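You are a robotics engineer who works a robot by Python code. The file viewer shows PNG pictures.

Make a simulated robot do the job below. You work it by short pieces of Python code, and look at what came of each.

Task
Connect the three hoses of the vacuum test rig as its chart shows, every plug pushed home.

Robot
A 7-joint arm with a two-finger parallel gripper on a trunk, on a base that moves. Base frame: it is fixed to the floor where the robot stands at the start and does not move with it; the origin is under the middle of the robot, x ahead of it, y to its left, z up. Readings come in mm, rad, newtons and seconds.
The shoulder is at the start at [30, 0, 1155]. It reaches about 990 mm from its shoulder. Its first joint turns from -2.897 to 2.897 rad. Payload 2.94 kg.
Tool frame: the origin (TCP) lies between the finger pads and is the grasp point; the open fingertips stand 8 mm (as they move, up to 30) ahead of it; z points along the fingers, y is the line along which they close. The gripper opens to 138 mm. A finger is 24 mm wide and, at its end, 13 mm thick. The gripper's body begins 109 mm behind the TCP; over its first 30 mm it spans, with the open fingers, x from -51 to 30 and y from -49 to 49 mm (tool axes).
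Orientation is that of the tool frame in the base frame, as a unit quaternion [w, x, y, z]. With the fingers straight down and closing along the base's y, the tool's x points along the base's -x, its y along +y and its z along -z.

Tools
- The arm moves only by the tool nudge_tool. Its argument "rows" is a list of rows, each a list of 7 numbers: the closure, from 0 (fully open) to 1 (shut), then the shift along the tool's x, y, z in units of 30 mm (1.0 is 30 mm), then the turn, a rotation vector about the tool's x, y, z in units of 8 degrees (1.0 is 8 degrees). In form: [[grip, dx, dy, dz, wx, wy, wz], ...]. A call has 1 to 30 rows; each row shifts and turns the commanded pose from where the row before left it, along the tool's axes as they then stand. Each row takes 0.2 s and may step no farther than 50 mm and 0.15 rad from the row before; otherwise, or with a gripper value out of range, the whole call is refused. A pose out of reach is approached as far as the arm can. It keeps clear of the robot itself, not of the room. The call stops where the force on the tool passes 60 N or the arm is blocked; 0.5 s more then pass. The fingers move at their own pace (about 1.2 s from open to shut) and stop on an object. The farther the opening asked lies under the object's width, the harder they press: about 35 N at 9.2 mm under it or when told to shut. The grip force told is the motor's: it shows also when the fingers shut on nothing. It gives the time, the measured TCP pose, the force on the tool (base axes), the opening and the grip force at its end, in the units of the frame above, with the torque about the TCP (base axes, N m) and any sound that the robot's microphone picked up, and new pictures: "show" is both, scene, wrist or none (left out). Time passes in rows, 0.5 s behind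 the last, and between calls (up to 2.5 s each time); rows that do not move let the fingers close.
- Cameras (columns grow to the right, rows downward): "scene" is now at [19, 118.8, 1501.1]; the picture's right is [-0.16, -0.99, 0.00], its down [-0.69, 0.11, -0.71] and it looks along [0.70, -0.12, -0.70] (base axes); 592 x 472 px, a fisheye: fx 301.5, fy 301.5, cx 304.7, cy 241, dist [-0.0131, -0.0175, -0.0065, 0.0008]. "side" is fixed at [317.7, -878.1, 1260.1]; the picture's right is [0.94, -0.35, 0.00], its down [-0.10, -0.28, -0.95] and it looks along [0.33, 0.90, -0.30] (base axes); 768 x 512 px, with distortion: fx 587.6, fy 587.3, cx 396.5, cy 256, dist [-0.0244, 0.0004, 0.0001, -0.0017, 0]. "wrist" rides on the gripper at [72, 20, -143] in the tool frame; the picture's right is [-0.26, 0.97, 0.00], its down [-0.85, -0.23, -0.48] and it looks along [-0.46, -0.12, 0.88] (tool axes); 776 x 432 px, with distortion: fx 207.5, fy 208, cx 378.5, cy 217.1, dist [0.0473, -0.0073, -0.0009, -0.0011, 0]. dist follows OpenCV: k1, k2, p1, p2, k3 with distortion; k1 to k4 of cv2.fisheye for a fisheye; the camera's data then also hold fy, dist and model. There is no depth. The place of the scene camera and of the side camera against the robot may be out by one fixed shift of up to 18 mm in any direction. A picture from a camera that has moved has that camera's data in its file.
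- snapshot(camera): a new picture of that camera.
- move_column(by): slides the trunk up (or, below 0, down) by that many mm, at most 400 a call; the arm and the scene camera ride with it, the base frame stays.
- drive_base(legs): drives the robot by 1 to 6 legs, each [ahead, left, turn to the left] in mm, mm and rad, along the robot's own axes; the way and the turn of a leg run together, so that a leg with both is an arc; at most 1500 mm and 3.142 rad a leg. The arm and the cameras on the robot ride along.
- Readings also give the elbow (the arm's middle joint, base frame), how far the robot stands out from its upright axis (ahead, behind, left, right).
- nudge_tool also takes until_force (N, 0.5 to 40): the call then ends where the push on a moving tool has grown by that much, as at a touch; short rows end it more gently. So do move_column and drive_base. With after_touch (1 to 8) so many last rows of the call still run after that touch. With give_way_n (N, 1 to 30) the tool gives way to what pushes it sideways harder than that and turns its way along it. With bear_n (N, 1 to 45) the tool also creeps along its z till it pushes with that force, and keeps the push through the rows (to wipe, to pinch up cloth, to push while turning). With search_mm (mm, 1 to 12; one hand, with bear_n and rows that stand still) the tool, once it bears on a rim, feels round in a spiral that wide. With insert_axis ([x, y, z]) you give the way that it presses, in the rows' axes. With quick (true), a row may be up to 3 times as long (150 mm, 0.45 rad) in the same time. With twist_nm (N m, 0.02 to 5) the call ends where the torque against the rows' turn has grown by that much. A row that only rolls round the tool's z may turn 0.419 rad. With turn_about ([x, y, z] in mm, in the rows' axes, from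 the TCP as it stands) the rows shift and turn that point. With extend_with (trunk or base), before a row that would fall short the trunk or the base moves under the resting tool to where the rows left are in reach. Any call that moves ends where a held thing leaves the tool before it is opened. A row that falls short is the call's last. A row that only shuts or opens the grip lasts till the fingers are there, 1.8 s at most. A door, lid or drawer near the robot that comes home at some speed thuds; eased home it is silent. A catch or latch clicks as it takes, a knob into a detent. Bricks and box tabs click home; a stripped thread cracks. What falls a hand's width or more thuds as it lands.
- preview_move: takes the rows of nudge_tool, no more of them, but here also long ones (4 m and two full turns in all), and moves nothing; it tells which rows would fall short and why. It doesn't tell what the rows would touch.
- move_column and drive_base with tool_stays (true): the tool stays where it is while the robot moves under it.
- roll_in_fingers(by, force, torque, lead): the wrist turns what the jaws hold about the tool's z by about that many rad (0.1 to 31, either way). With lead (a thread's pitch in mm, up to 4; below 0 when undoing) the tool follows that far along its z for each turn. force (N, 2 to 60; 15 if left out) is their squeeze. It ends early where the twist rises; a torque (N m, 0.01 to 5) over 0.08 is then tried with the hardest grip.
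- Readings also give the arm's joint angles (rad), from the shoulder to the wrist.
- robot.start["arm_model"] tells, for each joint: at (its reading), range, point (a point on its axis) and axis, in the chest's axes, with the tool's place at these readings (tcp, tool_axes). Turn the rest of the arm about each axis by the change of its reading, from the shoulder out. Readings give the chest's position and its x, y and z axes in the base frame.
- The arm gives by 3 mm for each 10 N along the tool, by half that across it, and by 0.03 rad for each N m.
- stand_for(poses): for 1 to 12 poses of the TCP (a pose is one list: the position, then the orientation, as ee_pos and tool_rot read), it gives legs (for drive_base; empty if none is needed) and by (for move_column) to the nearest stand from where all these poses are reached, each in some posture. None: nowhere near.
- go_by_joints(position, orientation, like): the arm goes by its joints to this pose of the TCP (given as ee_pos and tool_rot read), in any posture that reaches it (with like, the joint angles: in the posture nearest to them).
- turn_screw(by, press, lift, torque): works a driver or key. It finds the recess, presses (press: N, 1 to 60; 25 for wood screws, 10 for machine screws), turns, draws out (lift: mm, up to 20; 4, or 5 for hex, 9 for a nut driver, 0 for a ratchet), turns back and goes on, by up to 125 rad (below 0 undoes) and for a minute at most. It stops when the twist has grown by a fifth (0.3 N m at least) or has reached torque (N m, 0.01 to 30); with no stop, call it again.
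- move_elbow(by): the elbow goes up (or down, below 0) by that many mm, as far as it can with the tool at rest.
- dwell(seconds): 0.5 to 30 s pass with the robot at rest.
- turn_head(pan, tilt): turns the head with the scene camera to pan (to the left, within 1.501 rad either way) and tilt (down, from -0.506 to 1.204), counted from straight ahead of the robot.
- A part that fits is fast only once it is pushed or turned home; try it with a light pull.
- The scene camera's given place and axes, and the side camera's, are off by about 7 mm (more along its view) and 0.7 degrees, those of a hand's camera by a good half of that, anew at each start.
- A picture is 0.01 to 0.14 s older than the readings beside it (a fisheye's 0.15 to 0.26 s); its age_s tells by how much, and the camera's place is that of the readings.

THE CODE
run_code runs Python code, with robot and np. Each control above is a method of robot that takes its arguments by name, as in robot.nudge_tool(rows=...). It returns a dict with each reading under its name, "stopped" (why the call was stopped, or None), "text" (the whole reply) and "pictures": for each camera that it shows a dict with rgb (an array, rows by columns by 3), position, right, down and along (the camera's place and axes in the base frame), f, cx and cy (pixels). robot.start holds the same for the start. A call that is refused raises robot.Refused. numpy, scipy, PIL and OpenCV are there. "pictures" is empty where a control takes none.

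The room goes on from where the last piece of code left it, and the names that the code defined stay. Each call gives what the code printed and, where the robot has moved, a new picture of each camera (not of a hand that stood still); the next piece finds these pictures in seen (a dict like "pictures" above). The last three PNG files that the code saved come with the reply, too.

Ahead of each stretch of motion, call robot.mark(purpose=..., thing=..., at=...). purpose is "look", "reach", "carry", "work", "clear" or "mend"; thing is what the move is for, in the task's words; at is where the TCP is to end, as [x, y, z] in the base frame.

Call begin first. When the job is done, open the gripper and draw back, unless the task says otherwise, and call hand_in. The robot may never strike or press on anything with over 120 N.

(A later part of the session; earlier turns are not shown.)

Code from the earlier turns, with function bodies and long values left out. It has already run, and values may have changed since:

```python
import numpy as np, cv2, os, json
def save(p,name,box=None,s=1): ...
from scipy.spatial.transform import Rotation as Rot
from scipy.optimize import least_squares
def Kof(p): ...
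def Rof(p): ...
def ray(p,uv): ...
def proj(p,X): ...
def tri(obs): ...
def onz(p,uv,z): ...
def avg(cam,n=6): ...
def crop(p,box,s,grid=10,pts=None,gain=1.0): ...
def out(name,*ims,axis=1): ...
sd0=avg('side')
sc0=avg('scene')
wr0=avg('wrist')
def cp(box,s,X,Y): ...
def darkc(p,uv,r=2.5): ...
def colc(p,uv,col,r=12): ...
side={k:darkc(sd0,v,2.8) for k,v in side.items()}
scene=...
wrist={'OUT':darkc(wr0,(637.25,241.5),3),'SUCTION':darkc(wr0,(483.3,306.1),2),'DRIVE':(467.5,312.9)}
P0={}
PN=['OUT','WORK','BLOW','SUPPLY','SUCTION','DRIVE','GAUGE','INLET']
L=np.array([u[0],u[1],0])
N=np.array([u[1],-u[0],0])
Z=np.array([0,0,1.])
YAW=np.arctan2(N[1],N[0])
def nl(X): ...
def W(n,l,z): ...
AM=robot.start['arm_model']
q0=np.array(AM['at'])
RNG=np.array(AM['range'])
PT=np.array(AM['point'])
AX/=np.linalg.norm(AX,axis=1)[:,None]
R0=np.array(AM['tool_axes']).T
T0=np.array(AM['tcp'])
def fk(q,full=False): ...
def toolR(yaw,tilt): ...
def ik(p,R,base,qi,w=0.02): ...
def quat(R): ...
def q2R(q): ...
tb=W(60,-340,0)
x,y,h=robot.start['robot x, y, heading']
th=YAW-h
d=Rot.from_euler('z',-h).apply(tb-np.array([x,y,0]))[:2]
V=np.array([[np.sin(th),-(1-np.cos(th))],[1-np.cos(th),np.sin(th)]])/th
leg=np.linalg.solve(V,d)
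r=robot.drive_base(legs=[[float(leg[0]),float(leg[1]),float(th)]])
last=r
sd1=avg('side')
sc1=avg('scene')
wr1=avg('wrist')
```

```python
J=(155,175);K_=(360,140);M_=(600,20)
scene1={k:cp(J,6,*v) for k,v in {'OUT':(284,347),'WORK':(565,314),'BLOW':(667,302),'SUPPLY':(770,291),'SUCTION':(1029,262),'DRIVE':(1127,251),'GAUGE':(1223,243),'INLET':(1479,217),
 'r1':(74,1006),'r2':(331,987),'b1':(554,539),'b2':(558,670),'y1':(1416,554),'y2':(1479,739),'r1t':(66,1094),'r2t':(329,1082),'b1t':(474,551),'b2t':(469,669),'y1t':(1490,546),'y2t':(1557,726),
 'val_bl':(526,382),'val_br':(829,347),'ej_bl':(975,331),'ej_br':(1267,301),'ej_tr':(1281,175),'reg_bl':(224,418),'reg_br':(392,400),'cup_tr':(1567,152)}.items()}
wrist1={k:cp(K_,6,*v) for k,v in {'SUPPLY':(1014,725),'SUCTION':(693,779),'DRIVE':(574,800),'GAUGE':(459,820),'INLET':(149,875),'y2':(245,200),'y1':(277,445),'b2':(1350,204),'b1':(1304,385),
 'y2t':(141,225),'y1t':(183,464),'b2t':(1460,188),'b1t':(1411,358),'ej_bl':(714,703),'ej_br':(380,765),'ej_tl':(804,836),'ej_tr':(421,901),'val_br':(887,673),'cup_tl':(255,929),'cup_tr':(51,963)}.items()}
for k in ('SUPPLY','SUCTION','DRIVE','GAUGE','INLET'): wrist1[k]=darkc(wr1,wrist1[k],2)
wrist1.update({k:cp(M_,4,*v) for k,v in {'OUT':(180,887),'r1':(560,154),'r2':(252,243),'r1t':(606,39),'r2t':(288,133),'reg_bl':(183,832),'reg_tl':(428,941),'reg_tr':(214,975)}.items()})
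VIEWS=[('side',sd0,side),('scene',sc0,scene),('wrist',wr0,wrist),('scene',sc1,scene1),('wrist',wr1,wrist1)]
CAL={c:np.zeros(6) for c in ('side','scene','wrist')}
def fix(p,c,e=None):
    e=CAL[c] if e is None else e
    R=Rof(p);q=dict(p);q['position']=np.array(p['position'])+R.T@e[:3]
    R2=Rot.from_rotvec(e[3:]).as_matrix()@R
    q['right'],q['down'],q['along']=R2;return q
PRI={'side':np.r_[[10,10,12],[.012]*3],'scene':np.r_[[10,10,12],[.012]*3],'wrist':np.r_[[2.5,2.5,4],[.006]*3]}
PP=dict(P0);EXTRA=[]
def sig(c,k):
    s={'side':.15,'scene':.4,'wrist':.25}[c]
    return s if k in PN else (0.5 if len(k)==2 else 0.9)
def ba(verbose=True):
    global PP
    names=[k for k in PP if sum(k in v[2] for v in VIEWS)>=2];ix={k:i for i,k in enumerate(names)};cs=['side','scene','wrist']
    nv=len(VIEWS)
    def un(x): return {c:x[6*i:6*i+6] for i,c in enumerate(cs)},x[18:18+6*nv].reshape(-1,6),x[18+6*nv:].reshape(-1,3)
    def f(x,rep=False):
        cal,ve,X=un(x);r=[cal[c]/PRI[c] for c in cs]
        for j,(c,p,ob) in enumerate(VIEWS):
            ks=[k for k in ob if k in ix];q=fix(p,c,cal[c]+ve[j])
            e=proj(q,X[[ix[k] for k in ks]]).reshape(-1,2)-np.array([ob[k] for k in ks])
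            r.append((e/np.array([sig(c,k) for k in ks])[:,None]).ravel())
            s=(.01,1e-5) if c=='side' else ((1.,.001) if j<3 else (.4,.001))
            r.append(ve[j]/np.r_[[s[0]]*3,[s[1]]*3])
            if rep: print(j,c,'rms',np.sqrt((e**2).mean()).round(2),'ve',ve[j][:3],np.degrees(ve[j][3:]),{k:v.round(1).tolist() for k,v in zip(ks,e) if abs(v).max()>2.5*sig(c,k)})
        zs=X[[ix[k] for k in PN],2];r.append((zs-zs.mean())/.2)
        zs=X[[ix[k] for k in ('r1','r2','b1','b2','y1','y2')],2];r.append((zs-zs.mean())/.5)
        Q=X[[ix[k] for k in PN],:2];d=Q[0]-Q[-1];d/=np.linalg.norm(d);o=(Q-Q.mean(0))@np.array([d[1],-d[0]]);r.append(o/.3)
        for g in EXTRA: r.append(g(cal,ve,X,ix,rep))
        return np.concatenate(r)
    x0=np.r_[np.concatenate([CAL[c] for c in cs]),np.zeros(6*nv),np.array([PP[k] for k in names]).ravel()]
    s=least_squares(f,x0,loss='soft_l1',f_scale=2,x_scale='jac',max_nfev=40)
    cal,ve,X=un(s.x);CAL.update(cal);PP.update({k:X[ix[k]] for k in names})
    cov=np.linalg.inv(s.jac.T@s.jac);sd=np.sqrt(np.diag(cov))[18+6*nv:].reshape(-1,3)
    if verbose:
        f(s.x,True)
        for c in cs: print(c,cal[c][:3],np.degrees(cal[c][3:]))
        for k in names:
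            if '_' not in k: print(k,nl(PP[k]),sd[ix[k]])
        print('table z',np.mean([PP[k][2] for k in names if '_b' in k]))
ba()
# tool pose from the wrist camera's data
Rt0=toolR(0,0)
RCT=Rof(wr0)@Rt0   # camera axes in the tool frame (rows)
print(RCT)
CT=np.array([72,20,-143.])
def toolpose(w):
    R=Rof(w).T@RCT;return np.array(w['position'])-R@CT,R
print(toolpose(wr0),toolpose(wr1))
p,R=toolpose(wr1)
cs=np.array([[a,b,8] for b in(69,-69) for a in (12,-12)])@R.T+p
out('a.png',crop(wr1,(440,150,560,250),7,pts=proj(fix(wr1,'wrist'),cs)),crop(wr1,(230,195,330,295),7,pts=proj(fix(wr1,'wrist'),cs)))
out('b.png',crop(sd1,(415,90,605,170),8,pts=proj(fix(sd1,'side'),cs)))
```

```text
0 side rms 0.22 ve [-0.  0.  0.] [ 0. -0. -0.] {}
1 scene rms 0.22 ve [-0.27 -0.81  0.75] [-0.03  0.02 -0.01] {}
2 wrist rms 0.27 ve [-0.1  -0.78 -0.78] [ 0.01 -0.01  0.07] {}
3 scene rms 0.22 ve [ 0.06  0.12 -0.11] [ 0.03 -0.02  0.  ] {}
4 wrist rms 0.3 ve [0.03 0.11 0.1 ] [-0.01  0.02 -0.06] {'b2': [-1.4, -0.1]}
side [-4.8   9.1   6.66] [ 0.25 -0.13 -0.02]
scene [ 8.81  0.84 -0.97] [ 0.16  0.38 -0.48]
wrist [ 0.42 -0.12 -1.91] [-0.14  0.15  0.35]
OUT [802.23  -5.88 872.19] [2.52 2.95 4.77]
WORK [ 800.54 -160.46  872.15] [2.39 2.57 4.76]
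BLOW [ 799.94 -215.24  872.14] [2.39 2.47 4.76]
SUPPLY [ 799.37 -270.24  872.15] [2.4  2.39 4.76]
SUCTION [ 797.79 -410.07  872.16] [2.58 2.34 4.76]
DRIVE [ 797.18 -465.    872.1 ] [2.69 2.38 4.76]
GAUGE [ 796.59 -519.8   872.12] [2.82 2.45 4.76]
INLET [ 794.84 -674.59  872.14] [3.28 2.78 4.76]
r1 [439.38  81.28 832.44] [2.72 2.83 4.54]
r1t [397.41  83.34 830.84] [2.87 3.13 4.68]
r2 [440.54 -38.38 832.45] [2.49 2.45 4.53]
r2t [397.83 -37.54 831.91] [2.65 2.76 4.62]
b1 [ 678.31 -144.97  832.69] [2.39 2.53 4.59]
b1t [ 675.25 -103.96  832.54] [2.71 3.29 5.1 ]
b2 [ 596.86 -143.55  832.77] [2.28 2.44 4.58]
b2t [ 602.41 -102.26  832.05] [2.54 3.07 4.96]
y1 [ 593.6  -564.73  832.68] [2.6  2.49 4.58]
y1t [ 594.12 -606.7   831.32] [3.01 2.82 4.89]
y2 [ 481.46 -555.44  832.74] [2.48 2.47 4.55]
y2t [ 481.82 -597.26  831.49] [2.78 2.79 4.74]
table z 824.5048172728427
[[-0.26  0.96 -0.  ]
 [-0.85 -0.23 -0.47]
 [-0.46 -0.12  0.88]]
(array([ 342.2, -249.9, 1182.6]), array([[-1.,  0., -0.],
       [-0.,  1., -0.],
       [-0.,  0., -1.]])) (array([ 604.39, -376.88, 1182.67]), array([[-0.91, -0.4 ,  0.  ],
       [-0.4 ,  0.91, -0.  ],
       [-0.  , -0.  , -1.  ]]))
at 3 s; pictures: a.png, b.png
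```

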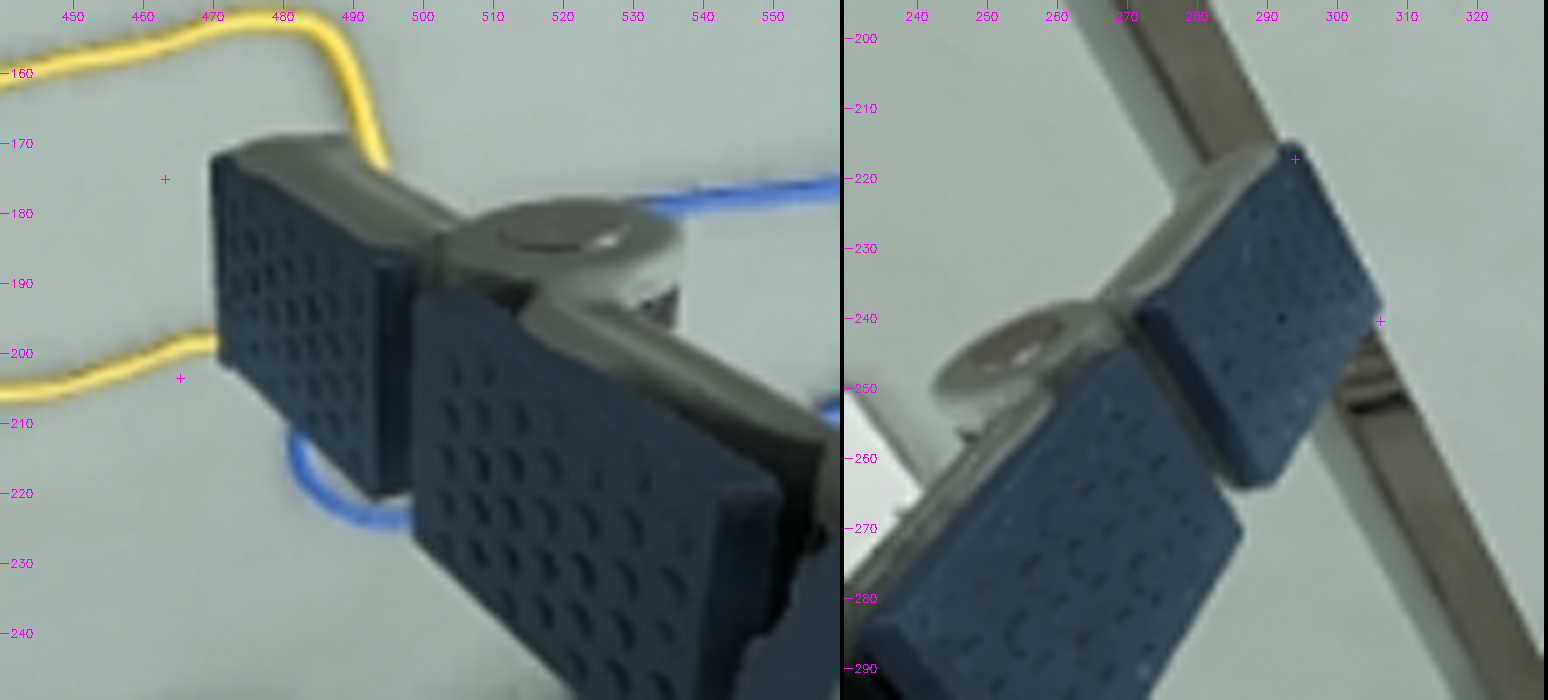

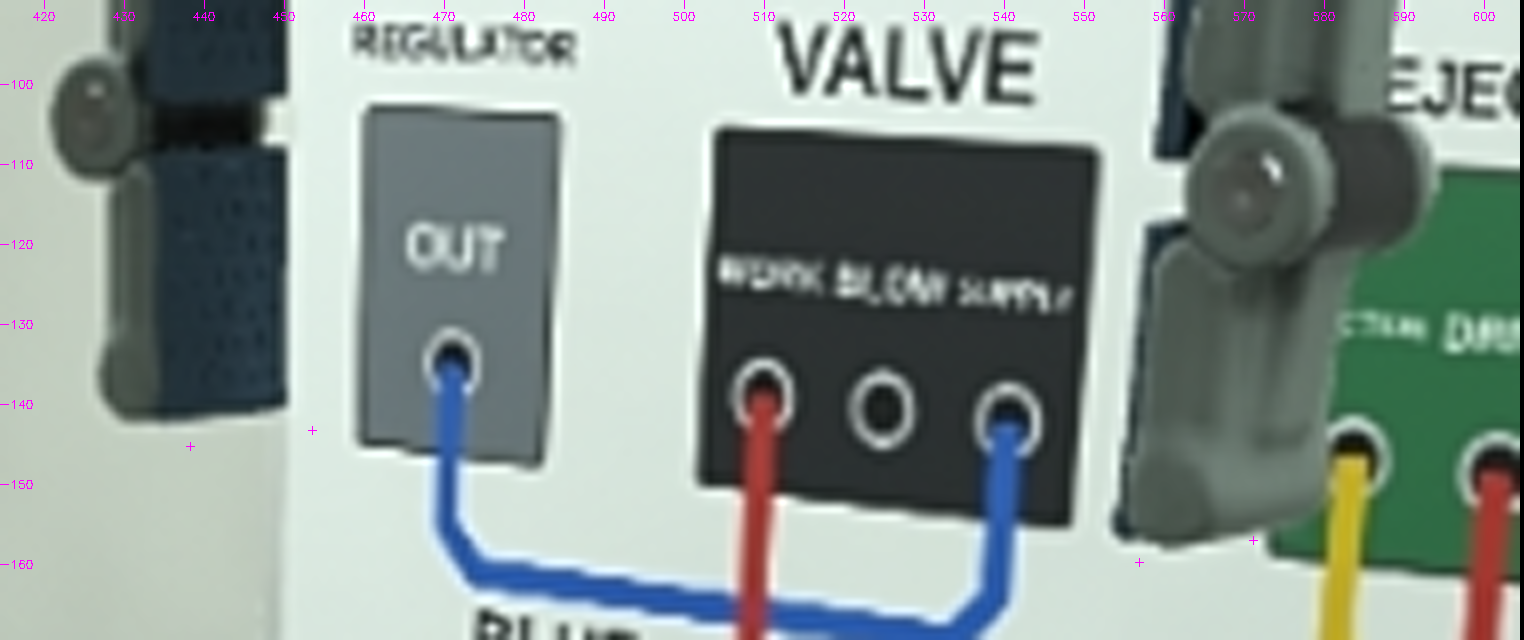

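```python
# finger observations: (camera, picture, wrist picture giving the tool pose, tool point, pixel, sigma)
FING=[]
for X,uv in [((12,69,8),(469.6,171.6)),((-12,69,8),(470.7,201.5)),((12,-69,8),(293.9,214.3)),((-12,-69,8),(306.6,238))]: FING.append(('wrist',wr1,wr1,X,uv,.7))
for X,uv in [((12,69,8),(434.5,141.8)),((-12,69,8),(450.3,140.2)),((12,-69,8),(553.6,156.7))]: FING.append(('side',sd1,wr1,X,uv,.7))
def fing(cal,ve,X,ix,rep):
    r=[]
    for c,p,w,T,uv,s in FING:
        t,R=toolpose(w);e=proj(fix(p,c,cal[c]),t+R@np.array(T,float))-np.array(uv);r.append(e/s)
        if rep: print('  fing',c,T,e)
    return np.concatenate(r)
EXTRA[:]=[fing]
ba()
from scipy.spatial.transform import Slerp
from scipy.interpolate import PchipInterpolator
def G(w): return float(np.clip(1-w/138.,0,1))
def rows_to(p,R,way,g,vmax=42,wmax=.13,nmin=2,ease=True):
    """way: list of (pos,R). smooth path; g: closure (number or per-fraction function)"""
    Ps=np.array([p]+[w[0] for w in way]);Rs=[R]+[w[1] for w in way]
    seg=[max(np.linalg.norm(Ps[i+1]-Ps[i])/vmax,np.linalg.norm(Rot.from_matrix(Rs[i].T@Rs[i+1]).as_rotvec())/wmax,1e-3) for i in range(len(way))]
    s=np.r_[0,np.cumsum(seg)]
    fp=PchipInterpolator(s,Ps) if len(way)>1 else (lambda t:Ps[0]+(Ps[1]-Ps[0])*t/s[1]);fr=Slerp(s,Rot.from_matrix(Rs))
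    n=max(nmin,int(np.ceil(s[-1]+(2 if ease else 0))))
    while True:
        v=np.ones(n)
        if ease and n>=3:
            v=np.minimum(1,np.minimum(np.arange(n)+.7,np.arange(n)[::-1]+.5)/2.2)
        t=np.minimum(np.cumsum(v)/v.sum()*s[-1],s[-1]);rows=[];pc,Rc=p,R;ok=True
        for i,ti in enumerate(t):
            pn=fp(ti);Rn=fr(ti).as_matrix();d=Rc.T@(pn-pc);w=Rot.from_matrix(Rc.T@Rn).as_rotvec()
            if np.linalg.norm(d)>min(49,vmax*1.15) or np.linalg.norm(w)>.147: ok=False
            rows.append([float(g((i+1)/n) if callable(g) else g)]+[float(a) for a in d/30]+[float(a) for a in w/np.radians(8)]);pc,Rc=pn,Rn
        if ok: return rows
        n+=1
TILT=np.radians(20)
def pyaw(k): d=PP[k+'t']-PP[k];return np.arctan2(d[1],d[0])
p,R=toolpose(wr1)
Rg=toolR(pyaw('b1'),TILT);pg=PP['b1']-Rg[:,2]*24+Z*75
rows=rows_to(p,R,[(W(600,-300,1060),toolR(YAW+np.radians(65),TILT*.7)),(pg,Rg)],G(44));print(len(rows),pg,np.degrees(pyaw('b1')))
pv=robot.preview_move(rows=rows);print(pv)
```

```text
0 side rms 0.22 ve [ 0.  0. -0.] [-0. -0. -0.] {}
1 scene rms 0.22 ve [-0.28 -1.01  0.9 ] [-0.04  0.02 -0.01] {}
2 wrist rms 0.27 ve [ 0.11 -0.52 -0.68] [ 0.01 -0.02  0.06] {}
3 scene rms 0.22 ve [ 0.06  0.15 -0.13] [ 0.04 -0.02  0.01] {}
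4 wrist rms 0.3 ve [0.09 0.05 0.08] [-0.02  0.01 -0.06] {'b2': [-1.4, -0.1]}
  fing wrist (12, 69, 8) [-0.48 -0.11]
  fing wrist (-12, 69, 8) [ 0.07 -0.41]
  fing wrist (12, -69, 8) [0.17 0.22]
  fing wrist (-12, -69, 8) [-0.11  0.57]
  fing side (12, 69, 8) [0.44 0.42]
  fing side (-12, 69, 8) [0.12 0.15]
  fing side (12, -69, 8) [-0.59 -0.46]
side [ 1.05 12.01  8.11] [0.25 0.08 0.07]
scene [13.18  1.51  3.52] [ 0.16  0.56 -0.3 ]
wrist [-2.11  1.79  3.01] [-0.15  0.02  0.59]
OUT [801.84  -7.85 869.58] [2.03 2.61 2.15]
WORK [ 800.81 -162.2   869.56] [1.84 2.15 2.15]
BLOW [ 800.45 -216.88  869.54] [1.79 2.01 2.15]
SUPPLY [ 800.12 -271.78  869.56] [1.75 1.87 2.15]
SUCTION [ 799.14 -411.36  869.57] [1.74 1.59 2.15]
DRIVE [ 798.77 -466.18  869.51] [1.76 1.52 2.15]
GAUGE [ 798.43 -520.88  869.53] [1.81 1.46 2.15]
INLET [ 797.36 -675.42  869.56] [2.04 1.45 2.14]
r1 [439.16  77.6  829.86] [1.81 2.4  1.78]
r1t [397.25  79.48 828.25] [1.92 2.74 2.21]
r2 [440.87 -41.9  829.87] [1.57 2.01 1.77]
r2t [398.23 -41.21 829.27] [1.69 2.36 2.17]
b1 [ 678.73 -147.24  830.12] [1.84 2.16 1.85]
b1t [ 675.52 -106.3   829.94] [2.24 3.03 2.78]
b2 [ 597.41 -146.17  830.21] [1.62 2.07 1.82]
b2t [ 602.79 -104.93  829.45] [1.97 2.79 2.59]
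y1 [ 595.94 -566.6   830.13] [1.47 1.23 1.82]
y1t [ 596.61 -608.5   828.84] [2.   1.64 2.45]
y2 [ 483.93 -557.81  830.2 ] [1.18 1.03 1.77]
y2t [ 484.44 -599.55  829.  ] [1.61 1.45 2.24]
table z 821.9784598835079
16 [684.76 129.65 927.67] 118.09743752652948
{'stopped': None, 'text': 'every row is in reach', 'every row is in reach': '', 'pictures': {}}
at 3 s; pictures: scene, wrist, side
```

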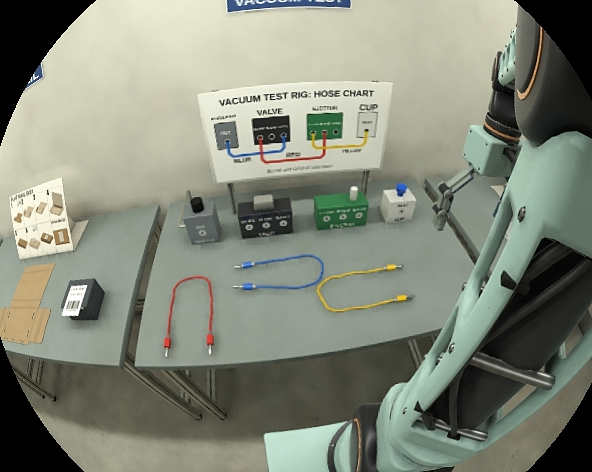

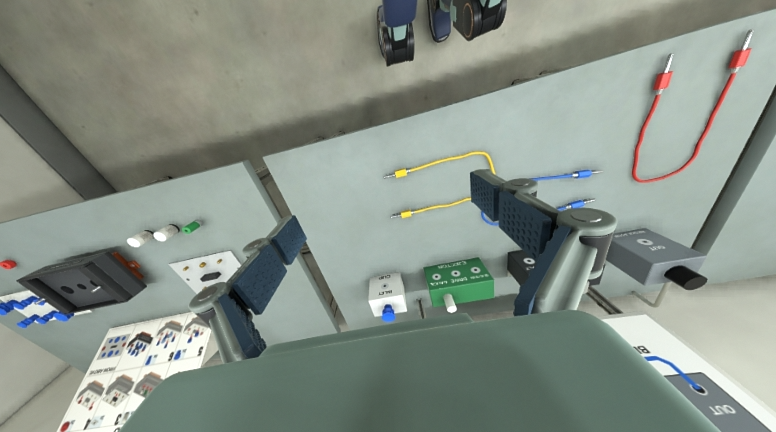

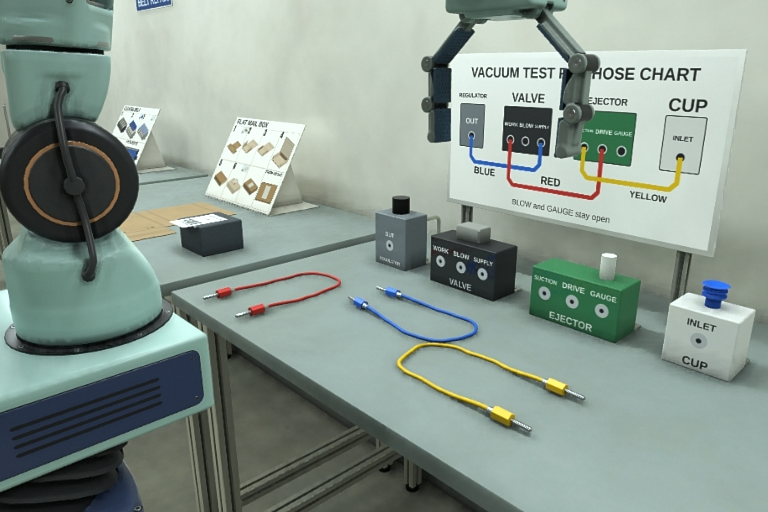

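```python
LOG=[]
def go(rows,**kw):
    global last,WR,CP,CR
    r=robot.nudge_tool(rows=rows,show='wrist',**kw);last=r;WR=r['pictures']['wrist']
    CP,CR=toolpose(WR);LOG.append((r['ee_pos'],r['tool_rot'],CP,CR))
    print(r['text']);return r
def err(pt,Rt): print('pos err (n,l,z)',nl(CP-pt),'rot err deg',np.degrees(Rot.from_matrix(Rt.T@CR).as_rotvec()),'ee-cam',CR.T@(np.array(last['ee_pos'])-CP))
pg=PP['b1']-Rg[:,2]*24+Z*55
rows=rows_to(p,R,[(W(600,-300,1040),toolR(YAW+np.radians(65),TILT*.7)),(pg,Rg)],G(44))
robot.mark(purpose='reach',thing='blue hose plug',at=[float(v) for v in pg-Z*55])
go(rows);err(pg,Rg)
sd2=avg('side');wr2=avg('wrist');sc2=avg('scene',3)
print(toolpose(wr2)[0]-CP)
out('a.png',crop(wr2,(280,110,500,330),6))
out('b.png',crop(sd2,(335,190,475,330),8))
```

```text
t: 7.3
ee_pos: [686.3, 130.2, 908.3]
tool_rot: [-0.088, 0.844, -0.508, -0.149]
ft_force: [0.8, -0.2, -0.4]
moment: [-0.01, 0.01, 0.03]
gripper_width: 44.2
grasp_force: 0.0
joint angles: [-0.086, 0.909, 0.11, 1.319, 0.328, 0.918, -1.695]
elbow: [485.9, -124.4, 1345.2]
joints allow a turn about the tool's z of: [5.061, -2.094]
trunk travel left (down, up): [-375.0, 79.0]
robot x, y, heading: [193.3, -287.4, 0.415]
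stands out: [673.0, 283.0, 283.0, 283.0]
chest position: [194.7, -285.2, 1154.0]
chest axes: [[0.9163, 0.4005, 0.0001], [-0.4005, 0.9163, 0.0], [-0.0001, 0.0, 1.0]]
head pan, tilt: [-0.162, 0.777]
pos err (n,l,z) [ 2.26 -2.33  1.31] rot err deg [0.07 0.03 0.18] ee-cam [-1.88  0.46  1.42]
[0. 0. 0.]
at 7 s; pictures: scene, wrist, side, a.png, b.png
```

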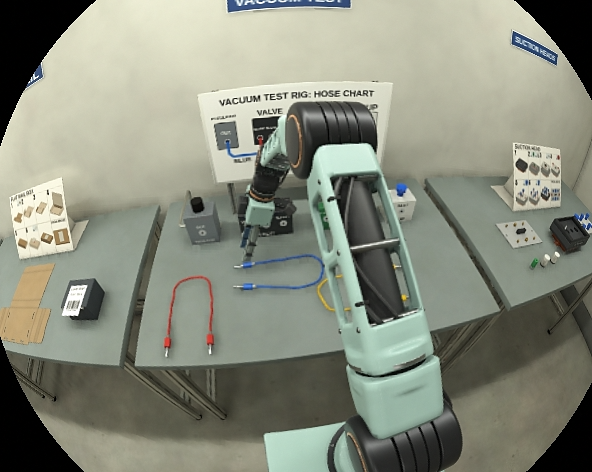

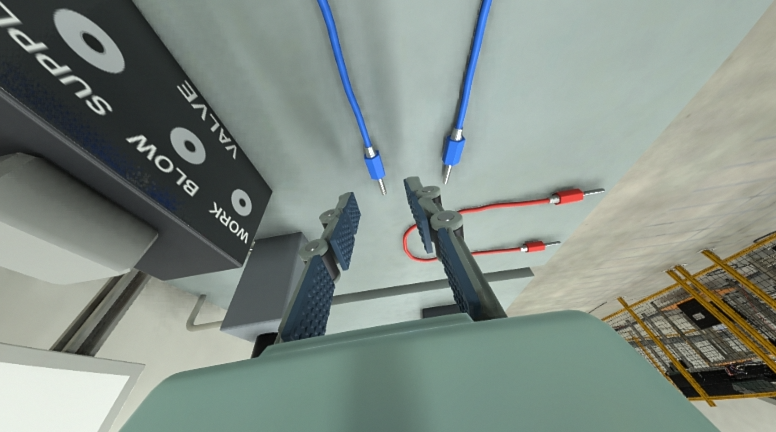

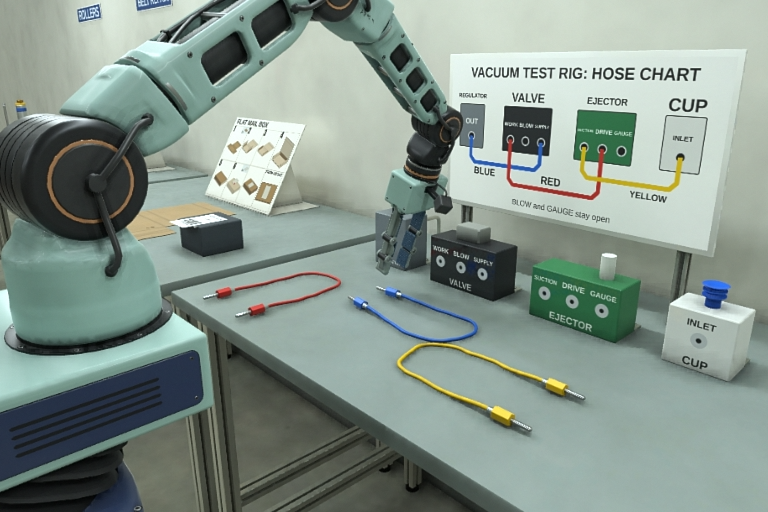

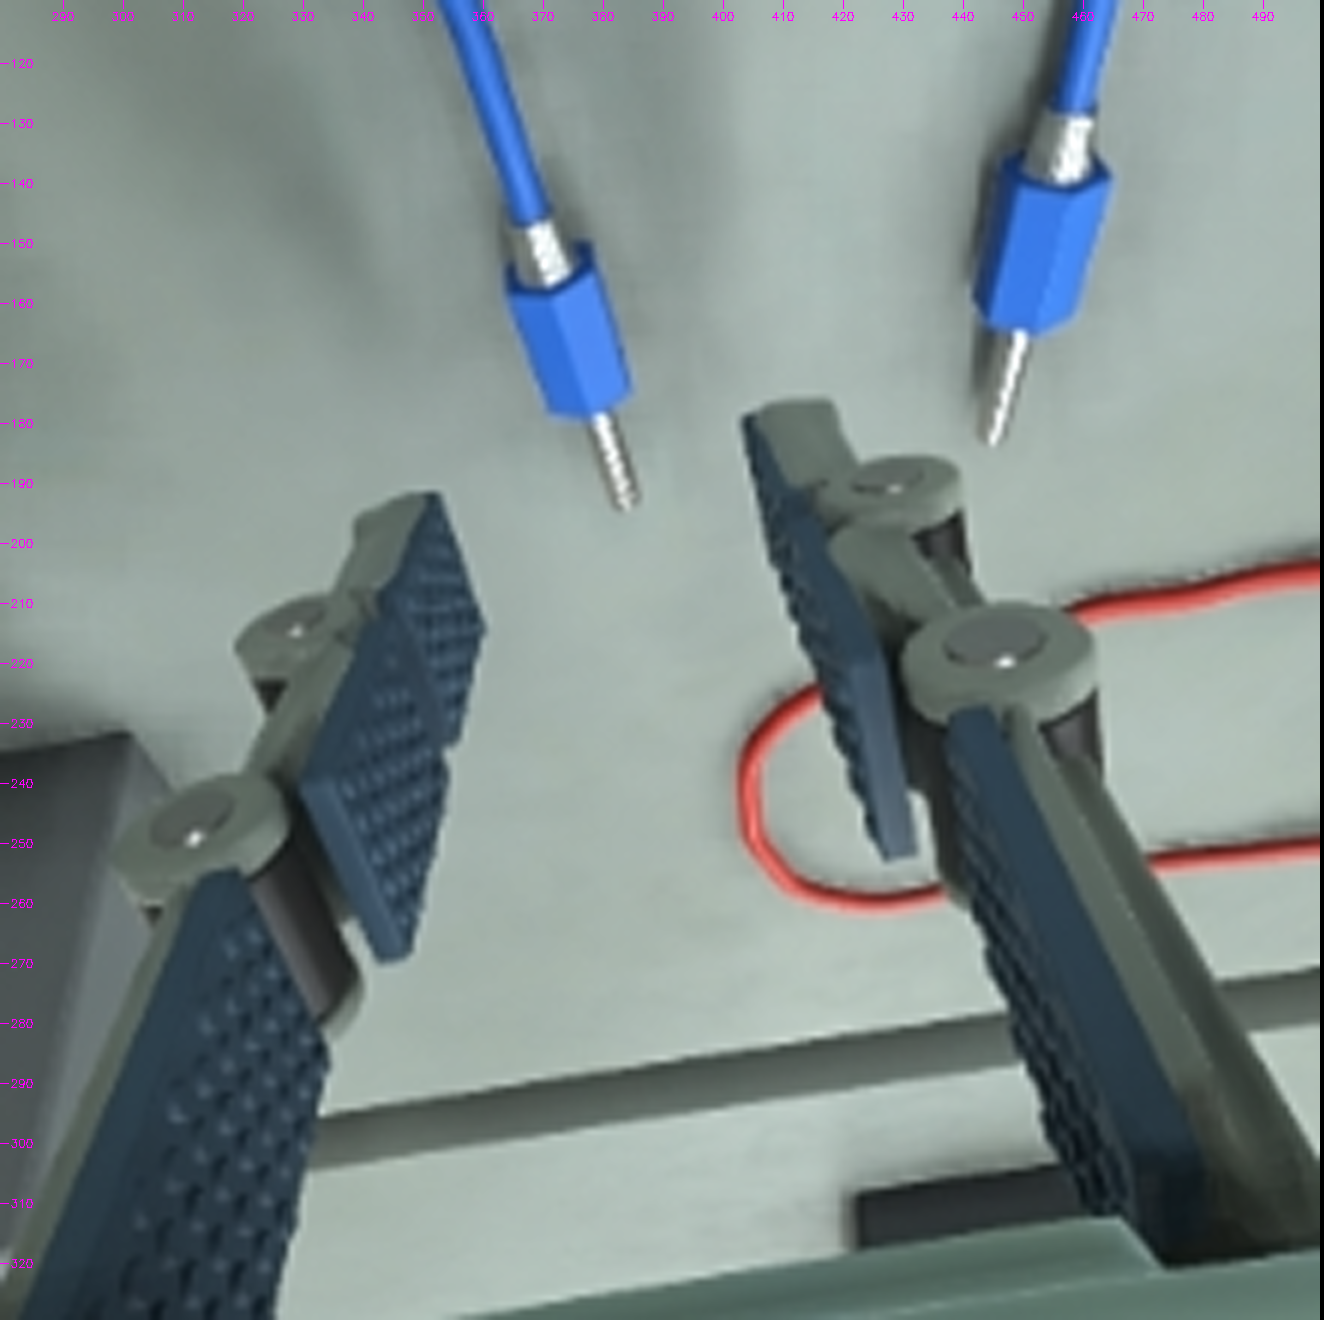

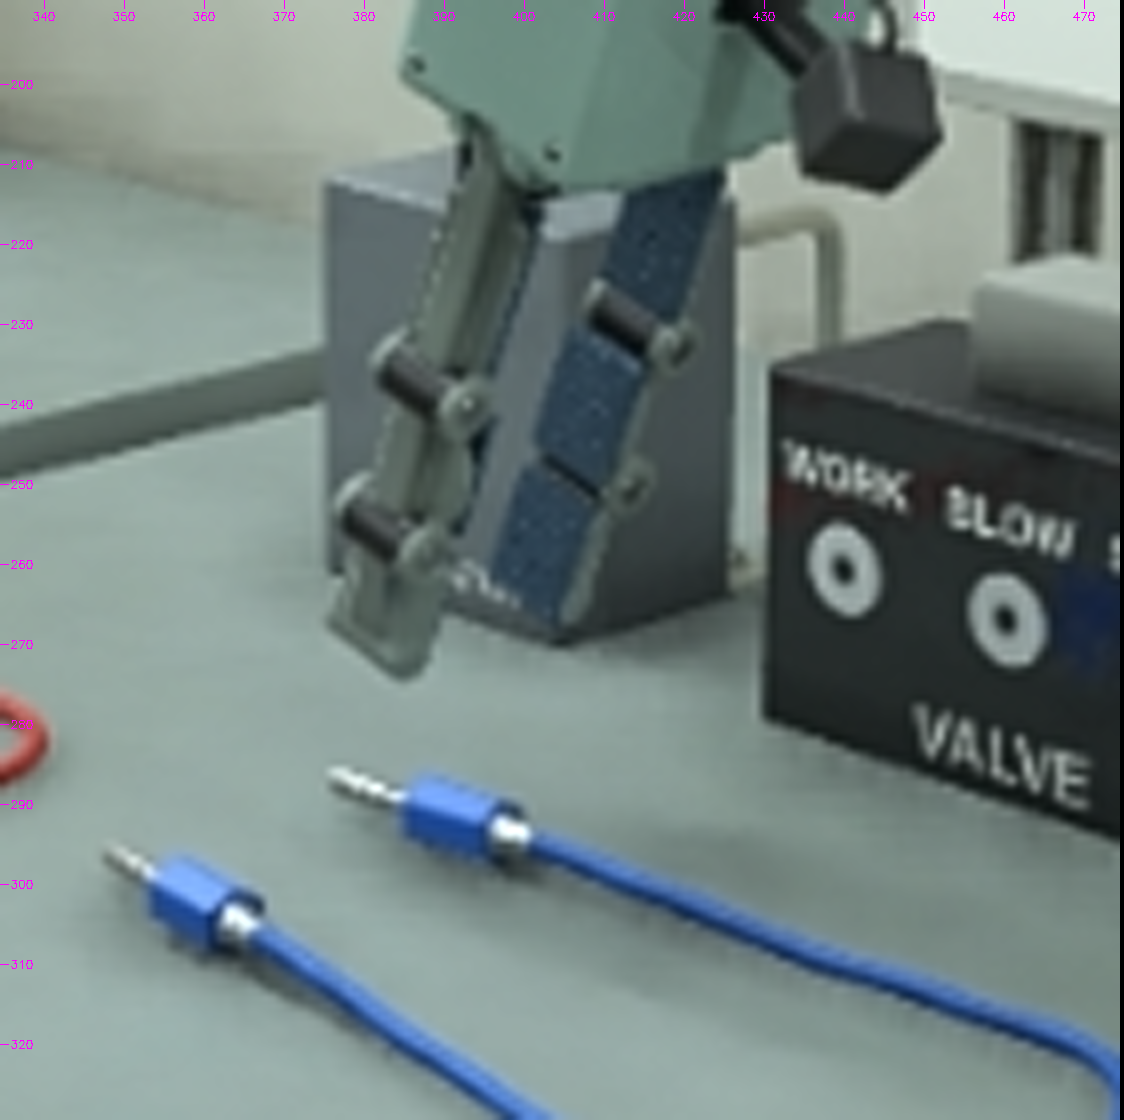

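```python
def rect(q,X,half=20,res=.2,ax=None):
    a=np.arange(-half,half+1e-6,res);U,V=np.meshgrid(a,a)
    e1,e2=(-L,-Z) if ax is None else ax
    pts=X+U[...,None]*e1+V[...,None]*e2
    uv=proj(q,pts.reshape(-1,3)).reshape(*U.shape,2).astype(np.float32)
    return cv2.remap(q['rgb'],uv[...,0],uv[...,1],cv2.INTER_CUBIC),U,V
def portfind(p,c,k,search=8):
    q=fix(p,c);im,U,V=rect(q,PP[k],24,.25);g=im.astype(np.float32).mean(2)
    a=np.arange(-15,15.01,.25);u,v=np.meshgrid(a,a);rr=np.hypot(u,v)
    t=np.where(rr<3.6,0.05,np.where(rr<11.5,.7,.2 if k!='INLET' else .8)).astype(np.float32)
    t=cv2.GaussianBlur(t,(0,0),3)
    m=cv2.matchTemplate(g,t,cv2.TM_CCOEFF_NORMED);i,j=np.unravel_index(m.argmax(),m.shape)
    def sub(a,b,c): return .5*(a-c)/(a-2*b+c)
    di=sub(*m[i-1:i+2,j]) if 0<i<m.shape[0]-1 else 0;dj=sub(*m[i,j-1:j+2]) if 0<j<m.shape[1]-1 else 0
    du=(j+dj)*.25-9;dv=(i+di)*.25-9
    X=PP[k]-L*du-Z*dv
    return proj(q,X),m.max(),(du,dv),im
ims=[]
for p,c,k in [(wr2,'wrist','WORK'),(wr2,'wrist','BLOW'),(wr2,'wrist','SUPPLY'),(sd2,'side','SUPPLY'),(sd2,'side','GAUGE'),(sd2,'side','INLET')]:
    uv,s,d,im=portfind(p,c,k);print(c,k,uv,round(float(s),2),np.array(d));ims.append(im)
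out('a.png',*[cv2.resize(i,None,fx=1.3,fy=1.3) for i in ims])
out('b.png',crop(wr2,(510,175,620,265),8),crop(wr2,(350,135,400,205),12))
```

```text
wrist WORK [241.76 202.24] 0.99 [ 2.57 -4.56]
wrist BLOW [189.11 145.84] 0.98 [ 1.16 -4.4 ]
wrist SUPPLY [92.63 42.77] 0.98 [-0.51 -4.19]
side SUPPLY [481.93 273.64] 0.97 [ 0.19 -0.08]
side GAUGE [601.1  310.41] 0.97 [ 0.12 -0.17]
side INLET [698.04 340.45] 0.99 [ 0.01 -0.03]
at 7 s; pictures: a.png, b.png
```

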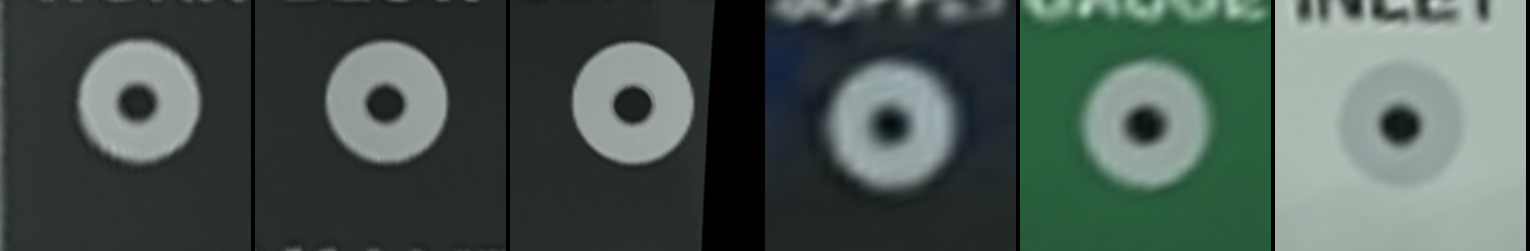

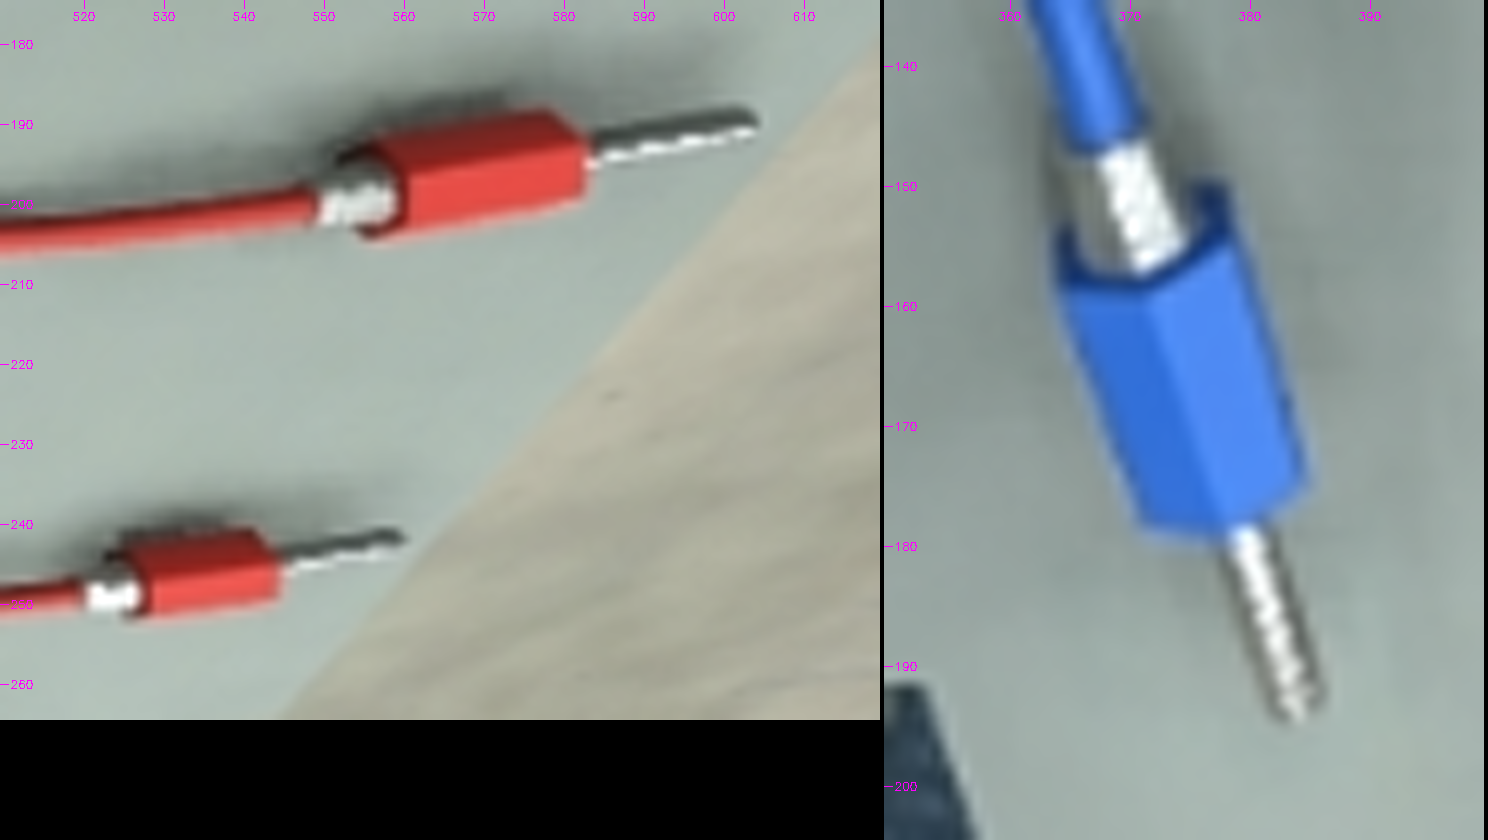

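```python
def score(p,col):
    im=p['rgb'].astype(np.float32);R,G_,B=im[...,0],im[...,1],im[...,2]
    return {'r':R-(G_+B)/2,'b':B-(R+G_)/2,'y':(R+G_)/2-B}[col]
DIM={'af':15.,'len':28.,'stem':28.}
def plugR(yaw,pitch=0,roll=0): return Rot.from_euler('ZYX',[yaw,pitch,roll]).as_matrix()
def hexv(c,R,af=None,ln=None):
    af=af or DIM['af'];ln=ln or DIM['len'];a=np.radians(90+60*np.arange(6));r=af/np.sqrt(3)
    return np.array([[x,r*np.cos(t),r*np.sin(t)] for x in(-ln/2,ln/2) for t in a])@R.T+c
def drawplug(q,c,R,box,s,gain=1.,extra=None):
    im=crop(q,box,s,gain=gain);uv=(proj(q,hexv(c,R))-box[:2]+.5)*s
    for i in range(6):
        for a,b in((i,(i+1)%6),(i+6,(i+1)%6+6),(i,i+6)): cv2.line(im,tuple(int(v) for v in uv[a]),tuple(int(v) for v in uv[b]),(255,255,0),1,cv2.LINE_AA)
    t=(proj(q,[c+R[:,0]*DIM['len']/2,c+R[:,0]*(DIM['len']/2+DIM['stem'])])-box[:2]+.5)*s
    cv2.line(im,tuple(int(v) for v in t[0]),tuple(int(v) for v in t[1]),(255,0,255),1,cv2.LINE_AA)
    if extra is not None:
        for e in (proj(q,extra).reshape(-1,2)-box[:2]+.5)*s: cv2.drawMarker(im,tuple(int(v) for v in e),(0,255,0),cv2.MARKER_CROSS,11,1)
    return im
Bx=(350,135);Bw=(280,110);Br=(510,175);Bs=(335,190)
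wrist2={k:portfind(wr2,'wrist',k)[0] for k in('WORK','BLOW','SUPPLY')}
wrist2.update({'b1t':cp(Bx,12,1301-884,712),'b2t':cp(Bw,6,991,441),'r2t':cp(Br,8,757,120),'r1t':cp(Br,8,403,537),
 'b1':cp(Bx,12,1183-884,358),'b2':cp(Bw,6,1043,240),'r2':cp(Br,8,462,173),'r1':cp(Br,8,192,573),'val_bl':(272.0,191.5)})
for k in PN: side[k]=portfind(sd0,'side',k)[0]
for p,ob in ((wr0,wrist),(wr1,wrist1)):
    for k in PN:
        if k in ob and not(p is wr0 and k=='DRIVE'):
            uv,s,d,_=portfind(p,'wrist',k);print(k,uv-ob[k],round(float(s),2))
            if s>.85: ob[k]=uv
VIEWS=[['side',sd0,side,None],['scene',sc0,scene,None],['wrist',wr0,wrist,robot.start['ee_pos']],['scene',sc1,scene1,None],['wrist',wr1,wrist1,[605.4,-375.1,1184.1]],['wrist',wr2,wrist2,last['ee_pos']]]
# fingers: (camera, view index of the wrist picture, tool point (z None: unknown closed tip), pixel, sigma)
FING=[]
for X,uv in [((12,69,8),(469.6,171.6)),((-12,69,8),(470.7,201.5)),((12,-69,8),(293.9,214.3)),((-12,-69,8),(306.6,238))]: FING.append(('wrist',4,X,uv,.7))
for X,uv in [((12,69,8),(434.5,141.8)),((-12,69,8),(450.3,140.2)),((12,-69,8),(553.6,156.7))]: FING.append(('side',4,X,uv,.7))
for X,uv in [((12,22.1,None),(403.2,178.8)),((12,-22.1,None),(352.5,191.5)),((-12,-22.1,None),(360.5,214.5))]: FING.append(('wrist',5,X,uv,.5))
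for X,uv in [((12,-22.1,None),(404,267.9)),((-12,-22.1,None),(395.75,261.6))]: FING.append(('side',5,X,uv,.5))
VE={};MISC=np.array([29.5,0.])
def toolcorr(w,ve):
    t,R=toolpose(w);return t+ve[:3],Rot.from_rotvec(ve[3:]).as_matrix()@R
def camat(w,t,R,e=None):
    q=dict(w);q['position']=t+R@CT;q['right'],q['down'],q['along']=RCT@R.T;return fix(q,'wrist',e)
def viewcam(j,cal=None,ve=None):
    c,p=VIEWS[j][:2];cal=CAL if cal is None else cal;v=VE.get(j,np.zeros(6)) if ve is None else ve[j]
    if c=='wrist': return camat(p,*toolcorr(p,v),cal[c])
    return fix(p,c,cal[c]+v)
def ba(verbose=True):
    global MISC
    names=[k for k in PP if sum(k in v[2] for v in VIEWS)>=2];ix={k:i for i,k in enumerate(names)};cs=['side','scene','wrist']
    nv=len(VIEWS)
    def un(x): return {c:x[6*i:6*i+6] for i,c in enumerate(cs)},x[18:20],x[20:20+6*nv].reshape(-1,6),x[20+6*nv:].reshape(-1,3)
    def f(x,rep=False):
        cal,m,ve,X=un(x);r=[cal[c]/PRI[c] for c in cs]+[(m-[29.5,0])/[1.5,.7]]
        for j,(c,p,ob,ee) in enumerate(VIEWS):
            ks=[k for k in ob if k in ix];q=viewcam(j,cal,ve)
            e=proj(q,X[[ix[k] for k in ks]]).reshape(-1,2)-np.array([ob[k] for k in ks])
            r.append((e/np.array([sig(c,k) for k in ks])[:,None]).ravel())
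            s=(.01,1e-5) if c=='side' else (1.3,.003)
            r.append(ve[j]/np.r_[[s[0]]*3,[s[1]]*3])
            if ee is not None: r.append((toolcorr(p,ve[j])[0]-ee)/1.0)
            if rep: print(j,c,'rms',np.sqrt((e**2).mean()).round(2),'ve',ve[j][:3],np.degrees(ve[j][3:]),'' if ee is None else toolcorr(p,ve[j])[0]-ee,{k:v.round(1).tolist() for k,v in zip(ks,e) if abs(v).max()>2.5*sig(c,k)})
        zs=X[[ix[k] for k in PN],2];r.append((zs-zs.mean())/.2)
        zs=X[[ix[k] for k in ('r1','r2','b1','b2','y1','y2')],2];r.append((zs-zs.mean())/.4)
        Q=X[[ix[k] for k in PN],:2];d=Q[0]-Q[-1];d/=np.linalg.norm(d);o=(Q-Q.mean(0))@np.array([d[1],-d[0]]);r.append(o/.3)
        for c,j,T,uv,s in FING:
            T=np.array([T[0],T[1],m[0] if T[2] is None else T[2]+m[1]]);t,R=toolcorr(VIEWS[j][1],ve[j])
            e=proj(viewcam(j if c=='wrist' else 0,cal,ve),t+R@T)-np.array(uv);r.append(e/s)
            if rep and abs(e).max()>.6: print('  fing',c,j,T,e)
        return np.concatenate(r)
    x0=np.r_[np.concatenate([CAL[c] for c in cs]),MISC,np.concatenate([VE.get(j,np.zeros(6)) for j in range(nv)]),np.array([PP[k] for k in names]).ravel()]
    s=least_squares(f,x0,loss='soft_l1',f_scale=2,x_scale='jac',max_nfev=30)
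    cal,MISC,ve,X=un(s.x);CAL.update(cal);VE.update(dict(enumerate(ve)));PP.update({k:X[ix[k]] for k in names})
    cov=np.linalg.inv(s.jac.T@s.jac);sdv=np.sqrt(np.diag(cov));sd=sdv[20+6*nv:].reshape(-1,3)
    if verbose:
        f(s.x,True)
        for i,c in enumerate(cs): print(c,cal[c][:3],np.degrees(cal[c][3:]),'sd',sdv[6*i:6*i+3])
        print('misc',MISC,sdv[18:20])
        for k in names:
            if '_' not in k: print(k,nl(PP[k]),sd[ix[k]])
        print('table z',np.mean([PP[k][2] for k in names if '_b' in k]))
ba()
q=viewcam(5);qs=viewcam(0)
out('a.png',drawplug(q,PP['b1'],plugR(pyaw('b1')),np.array([350,135,400,205]),12),drawplug(q,PP['b2'],plugR(pyaw('b2')),np.array([430,120,480,190]),12))
out('b.png',drawplug(q,PP['r2'],plugR(pyaw('r2')),np.array([540,178,610,213]),14),drawplug(qs,PP['y2'],plugR(pyaw('y2')),np.array([475,398,545,440]),14),axis=0)
```

```text
OUT [0.03 0.09] 0.94
SUCTION [0.03 0.08] 0.96
OUT [-0.08  0.15] 0.93
SUPPLY [-0.08  0.04] 0.96
SUCTION [0.01 0.06] 0.95
DRIVE [0.04 0.12] 0.96
GAUGE [0.06 0.02] 0.95
INLET [ 0.03 -0.04] 0.96
0 side rms 0.2 ve [0. 0. 0.] [0. 0. 0.]  {}
1 scene rms 0.21 ve [-0.1  -0.33  0.76] [-0.03  0.07 -0.03]  {}
2 wrist rms 0.25 ve [-0.66  1.53  0.55] [ 0.02 -0.01  0.12] [ 0.14 -0.37 -0.05] {}
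3 scene rms 0.21 ve [ 0.28  0.36 -0.72] [ 0.03 -0.03  0.01]  {}
4 wrist rms 0.37 ve [0.81 1.21 0.49] [ 0.02  0.07 -0.06] [-0.2  -0.57 -0.94] {'b2': [-1.9, -0.0]}
5 wrist rms 0.18 ve [-0.99  0.93 -0.15] [-0.06  0.07 -0.03] [ 0.47 -0.84  0.53] {}
  fing side 4 [ 12.   -69.     7.94] [-0.81 -0.53]
  fing wrist 5 [12.   22.1  29.33] [-0.89 -0.22]
  fing side 5 [-12.   -22.1   29.33] [-0.61 -0.51]
side [ 0.72 11.55  7.83] [0.24 0.03 0.07] sd [1.83 1.6  1.85]
scene [11.7   1.74  3.16] [ 0.06  0.6  -0.34] sd [3.14 3.33 1.99]
wrist [-2.09  1.67  2.85] [-0.08  0.01  0.56] sd [0.45 0.53 0.73]
misc [29.33 -0.06] [0.86 0.63]
OUT [805.3   -5.38 869.24] [1.13 1.48 1.28]
WORK [ 804.21 -160.25  869.25] [0.95 1.27 1.28]
BLOW [ 803.72 -215.26  869.21] [0.95 1.15 1.28]
SUPPLY [ 803.2  -270.15  869.16] [0.96 1.08 1.26]
SUCTION [ 802.23 -410.25  869.25] [1.03 1.09 1.28]
DRIVE [ 801.83 -465.15  869.23] [1.1  1.09 1.28]
GAUGE [ 801.41 -520.1   869.22] [1.18 1.11 1.28]
INLET [ 800.13 -675.09  869.19] [1.47 1.19 1.28]
r1 [441.07  80.18 829.25] [1.07 1.33 1.21]
r1t [398.49  81.08 828.36] [1.23 1.6  1.56]
r2 [442.75 -39.61 829.27] [0.92 1.08 1.19]
r2t [399.58 -39.6  829.26] [1.1  1.23 1.45]
b1 [ 681.87 -146.1   829.32] [0.91 1.18 1.22]
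b1t [ 678.03 -104.27  829.69] [1.17 1.79 1.89]
b2 [ 599.76 -144.97  829.42] [0.86 1.03 1.2 ]
b2t [ 605.46 -102.6   828.87] [1.14 1.47 1.69]
y1 [ 598.23 -565.76  829.43] [1.24 1.06 1.22]
y1t [ 598.82 -607.78  828.23] [1.86 1.55 2.  ]
y2 [ 485.83 -556.87  829.48] [1.08 0.95 1.21]
y2t [ 486.28 -598.72  828.35] [1.55 1.41 1.89]
table z 821.4865147469968
at 7 s; pictures: a.png, b.png
```

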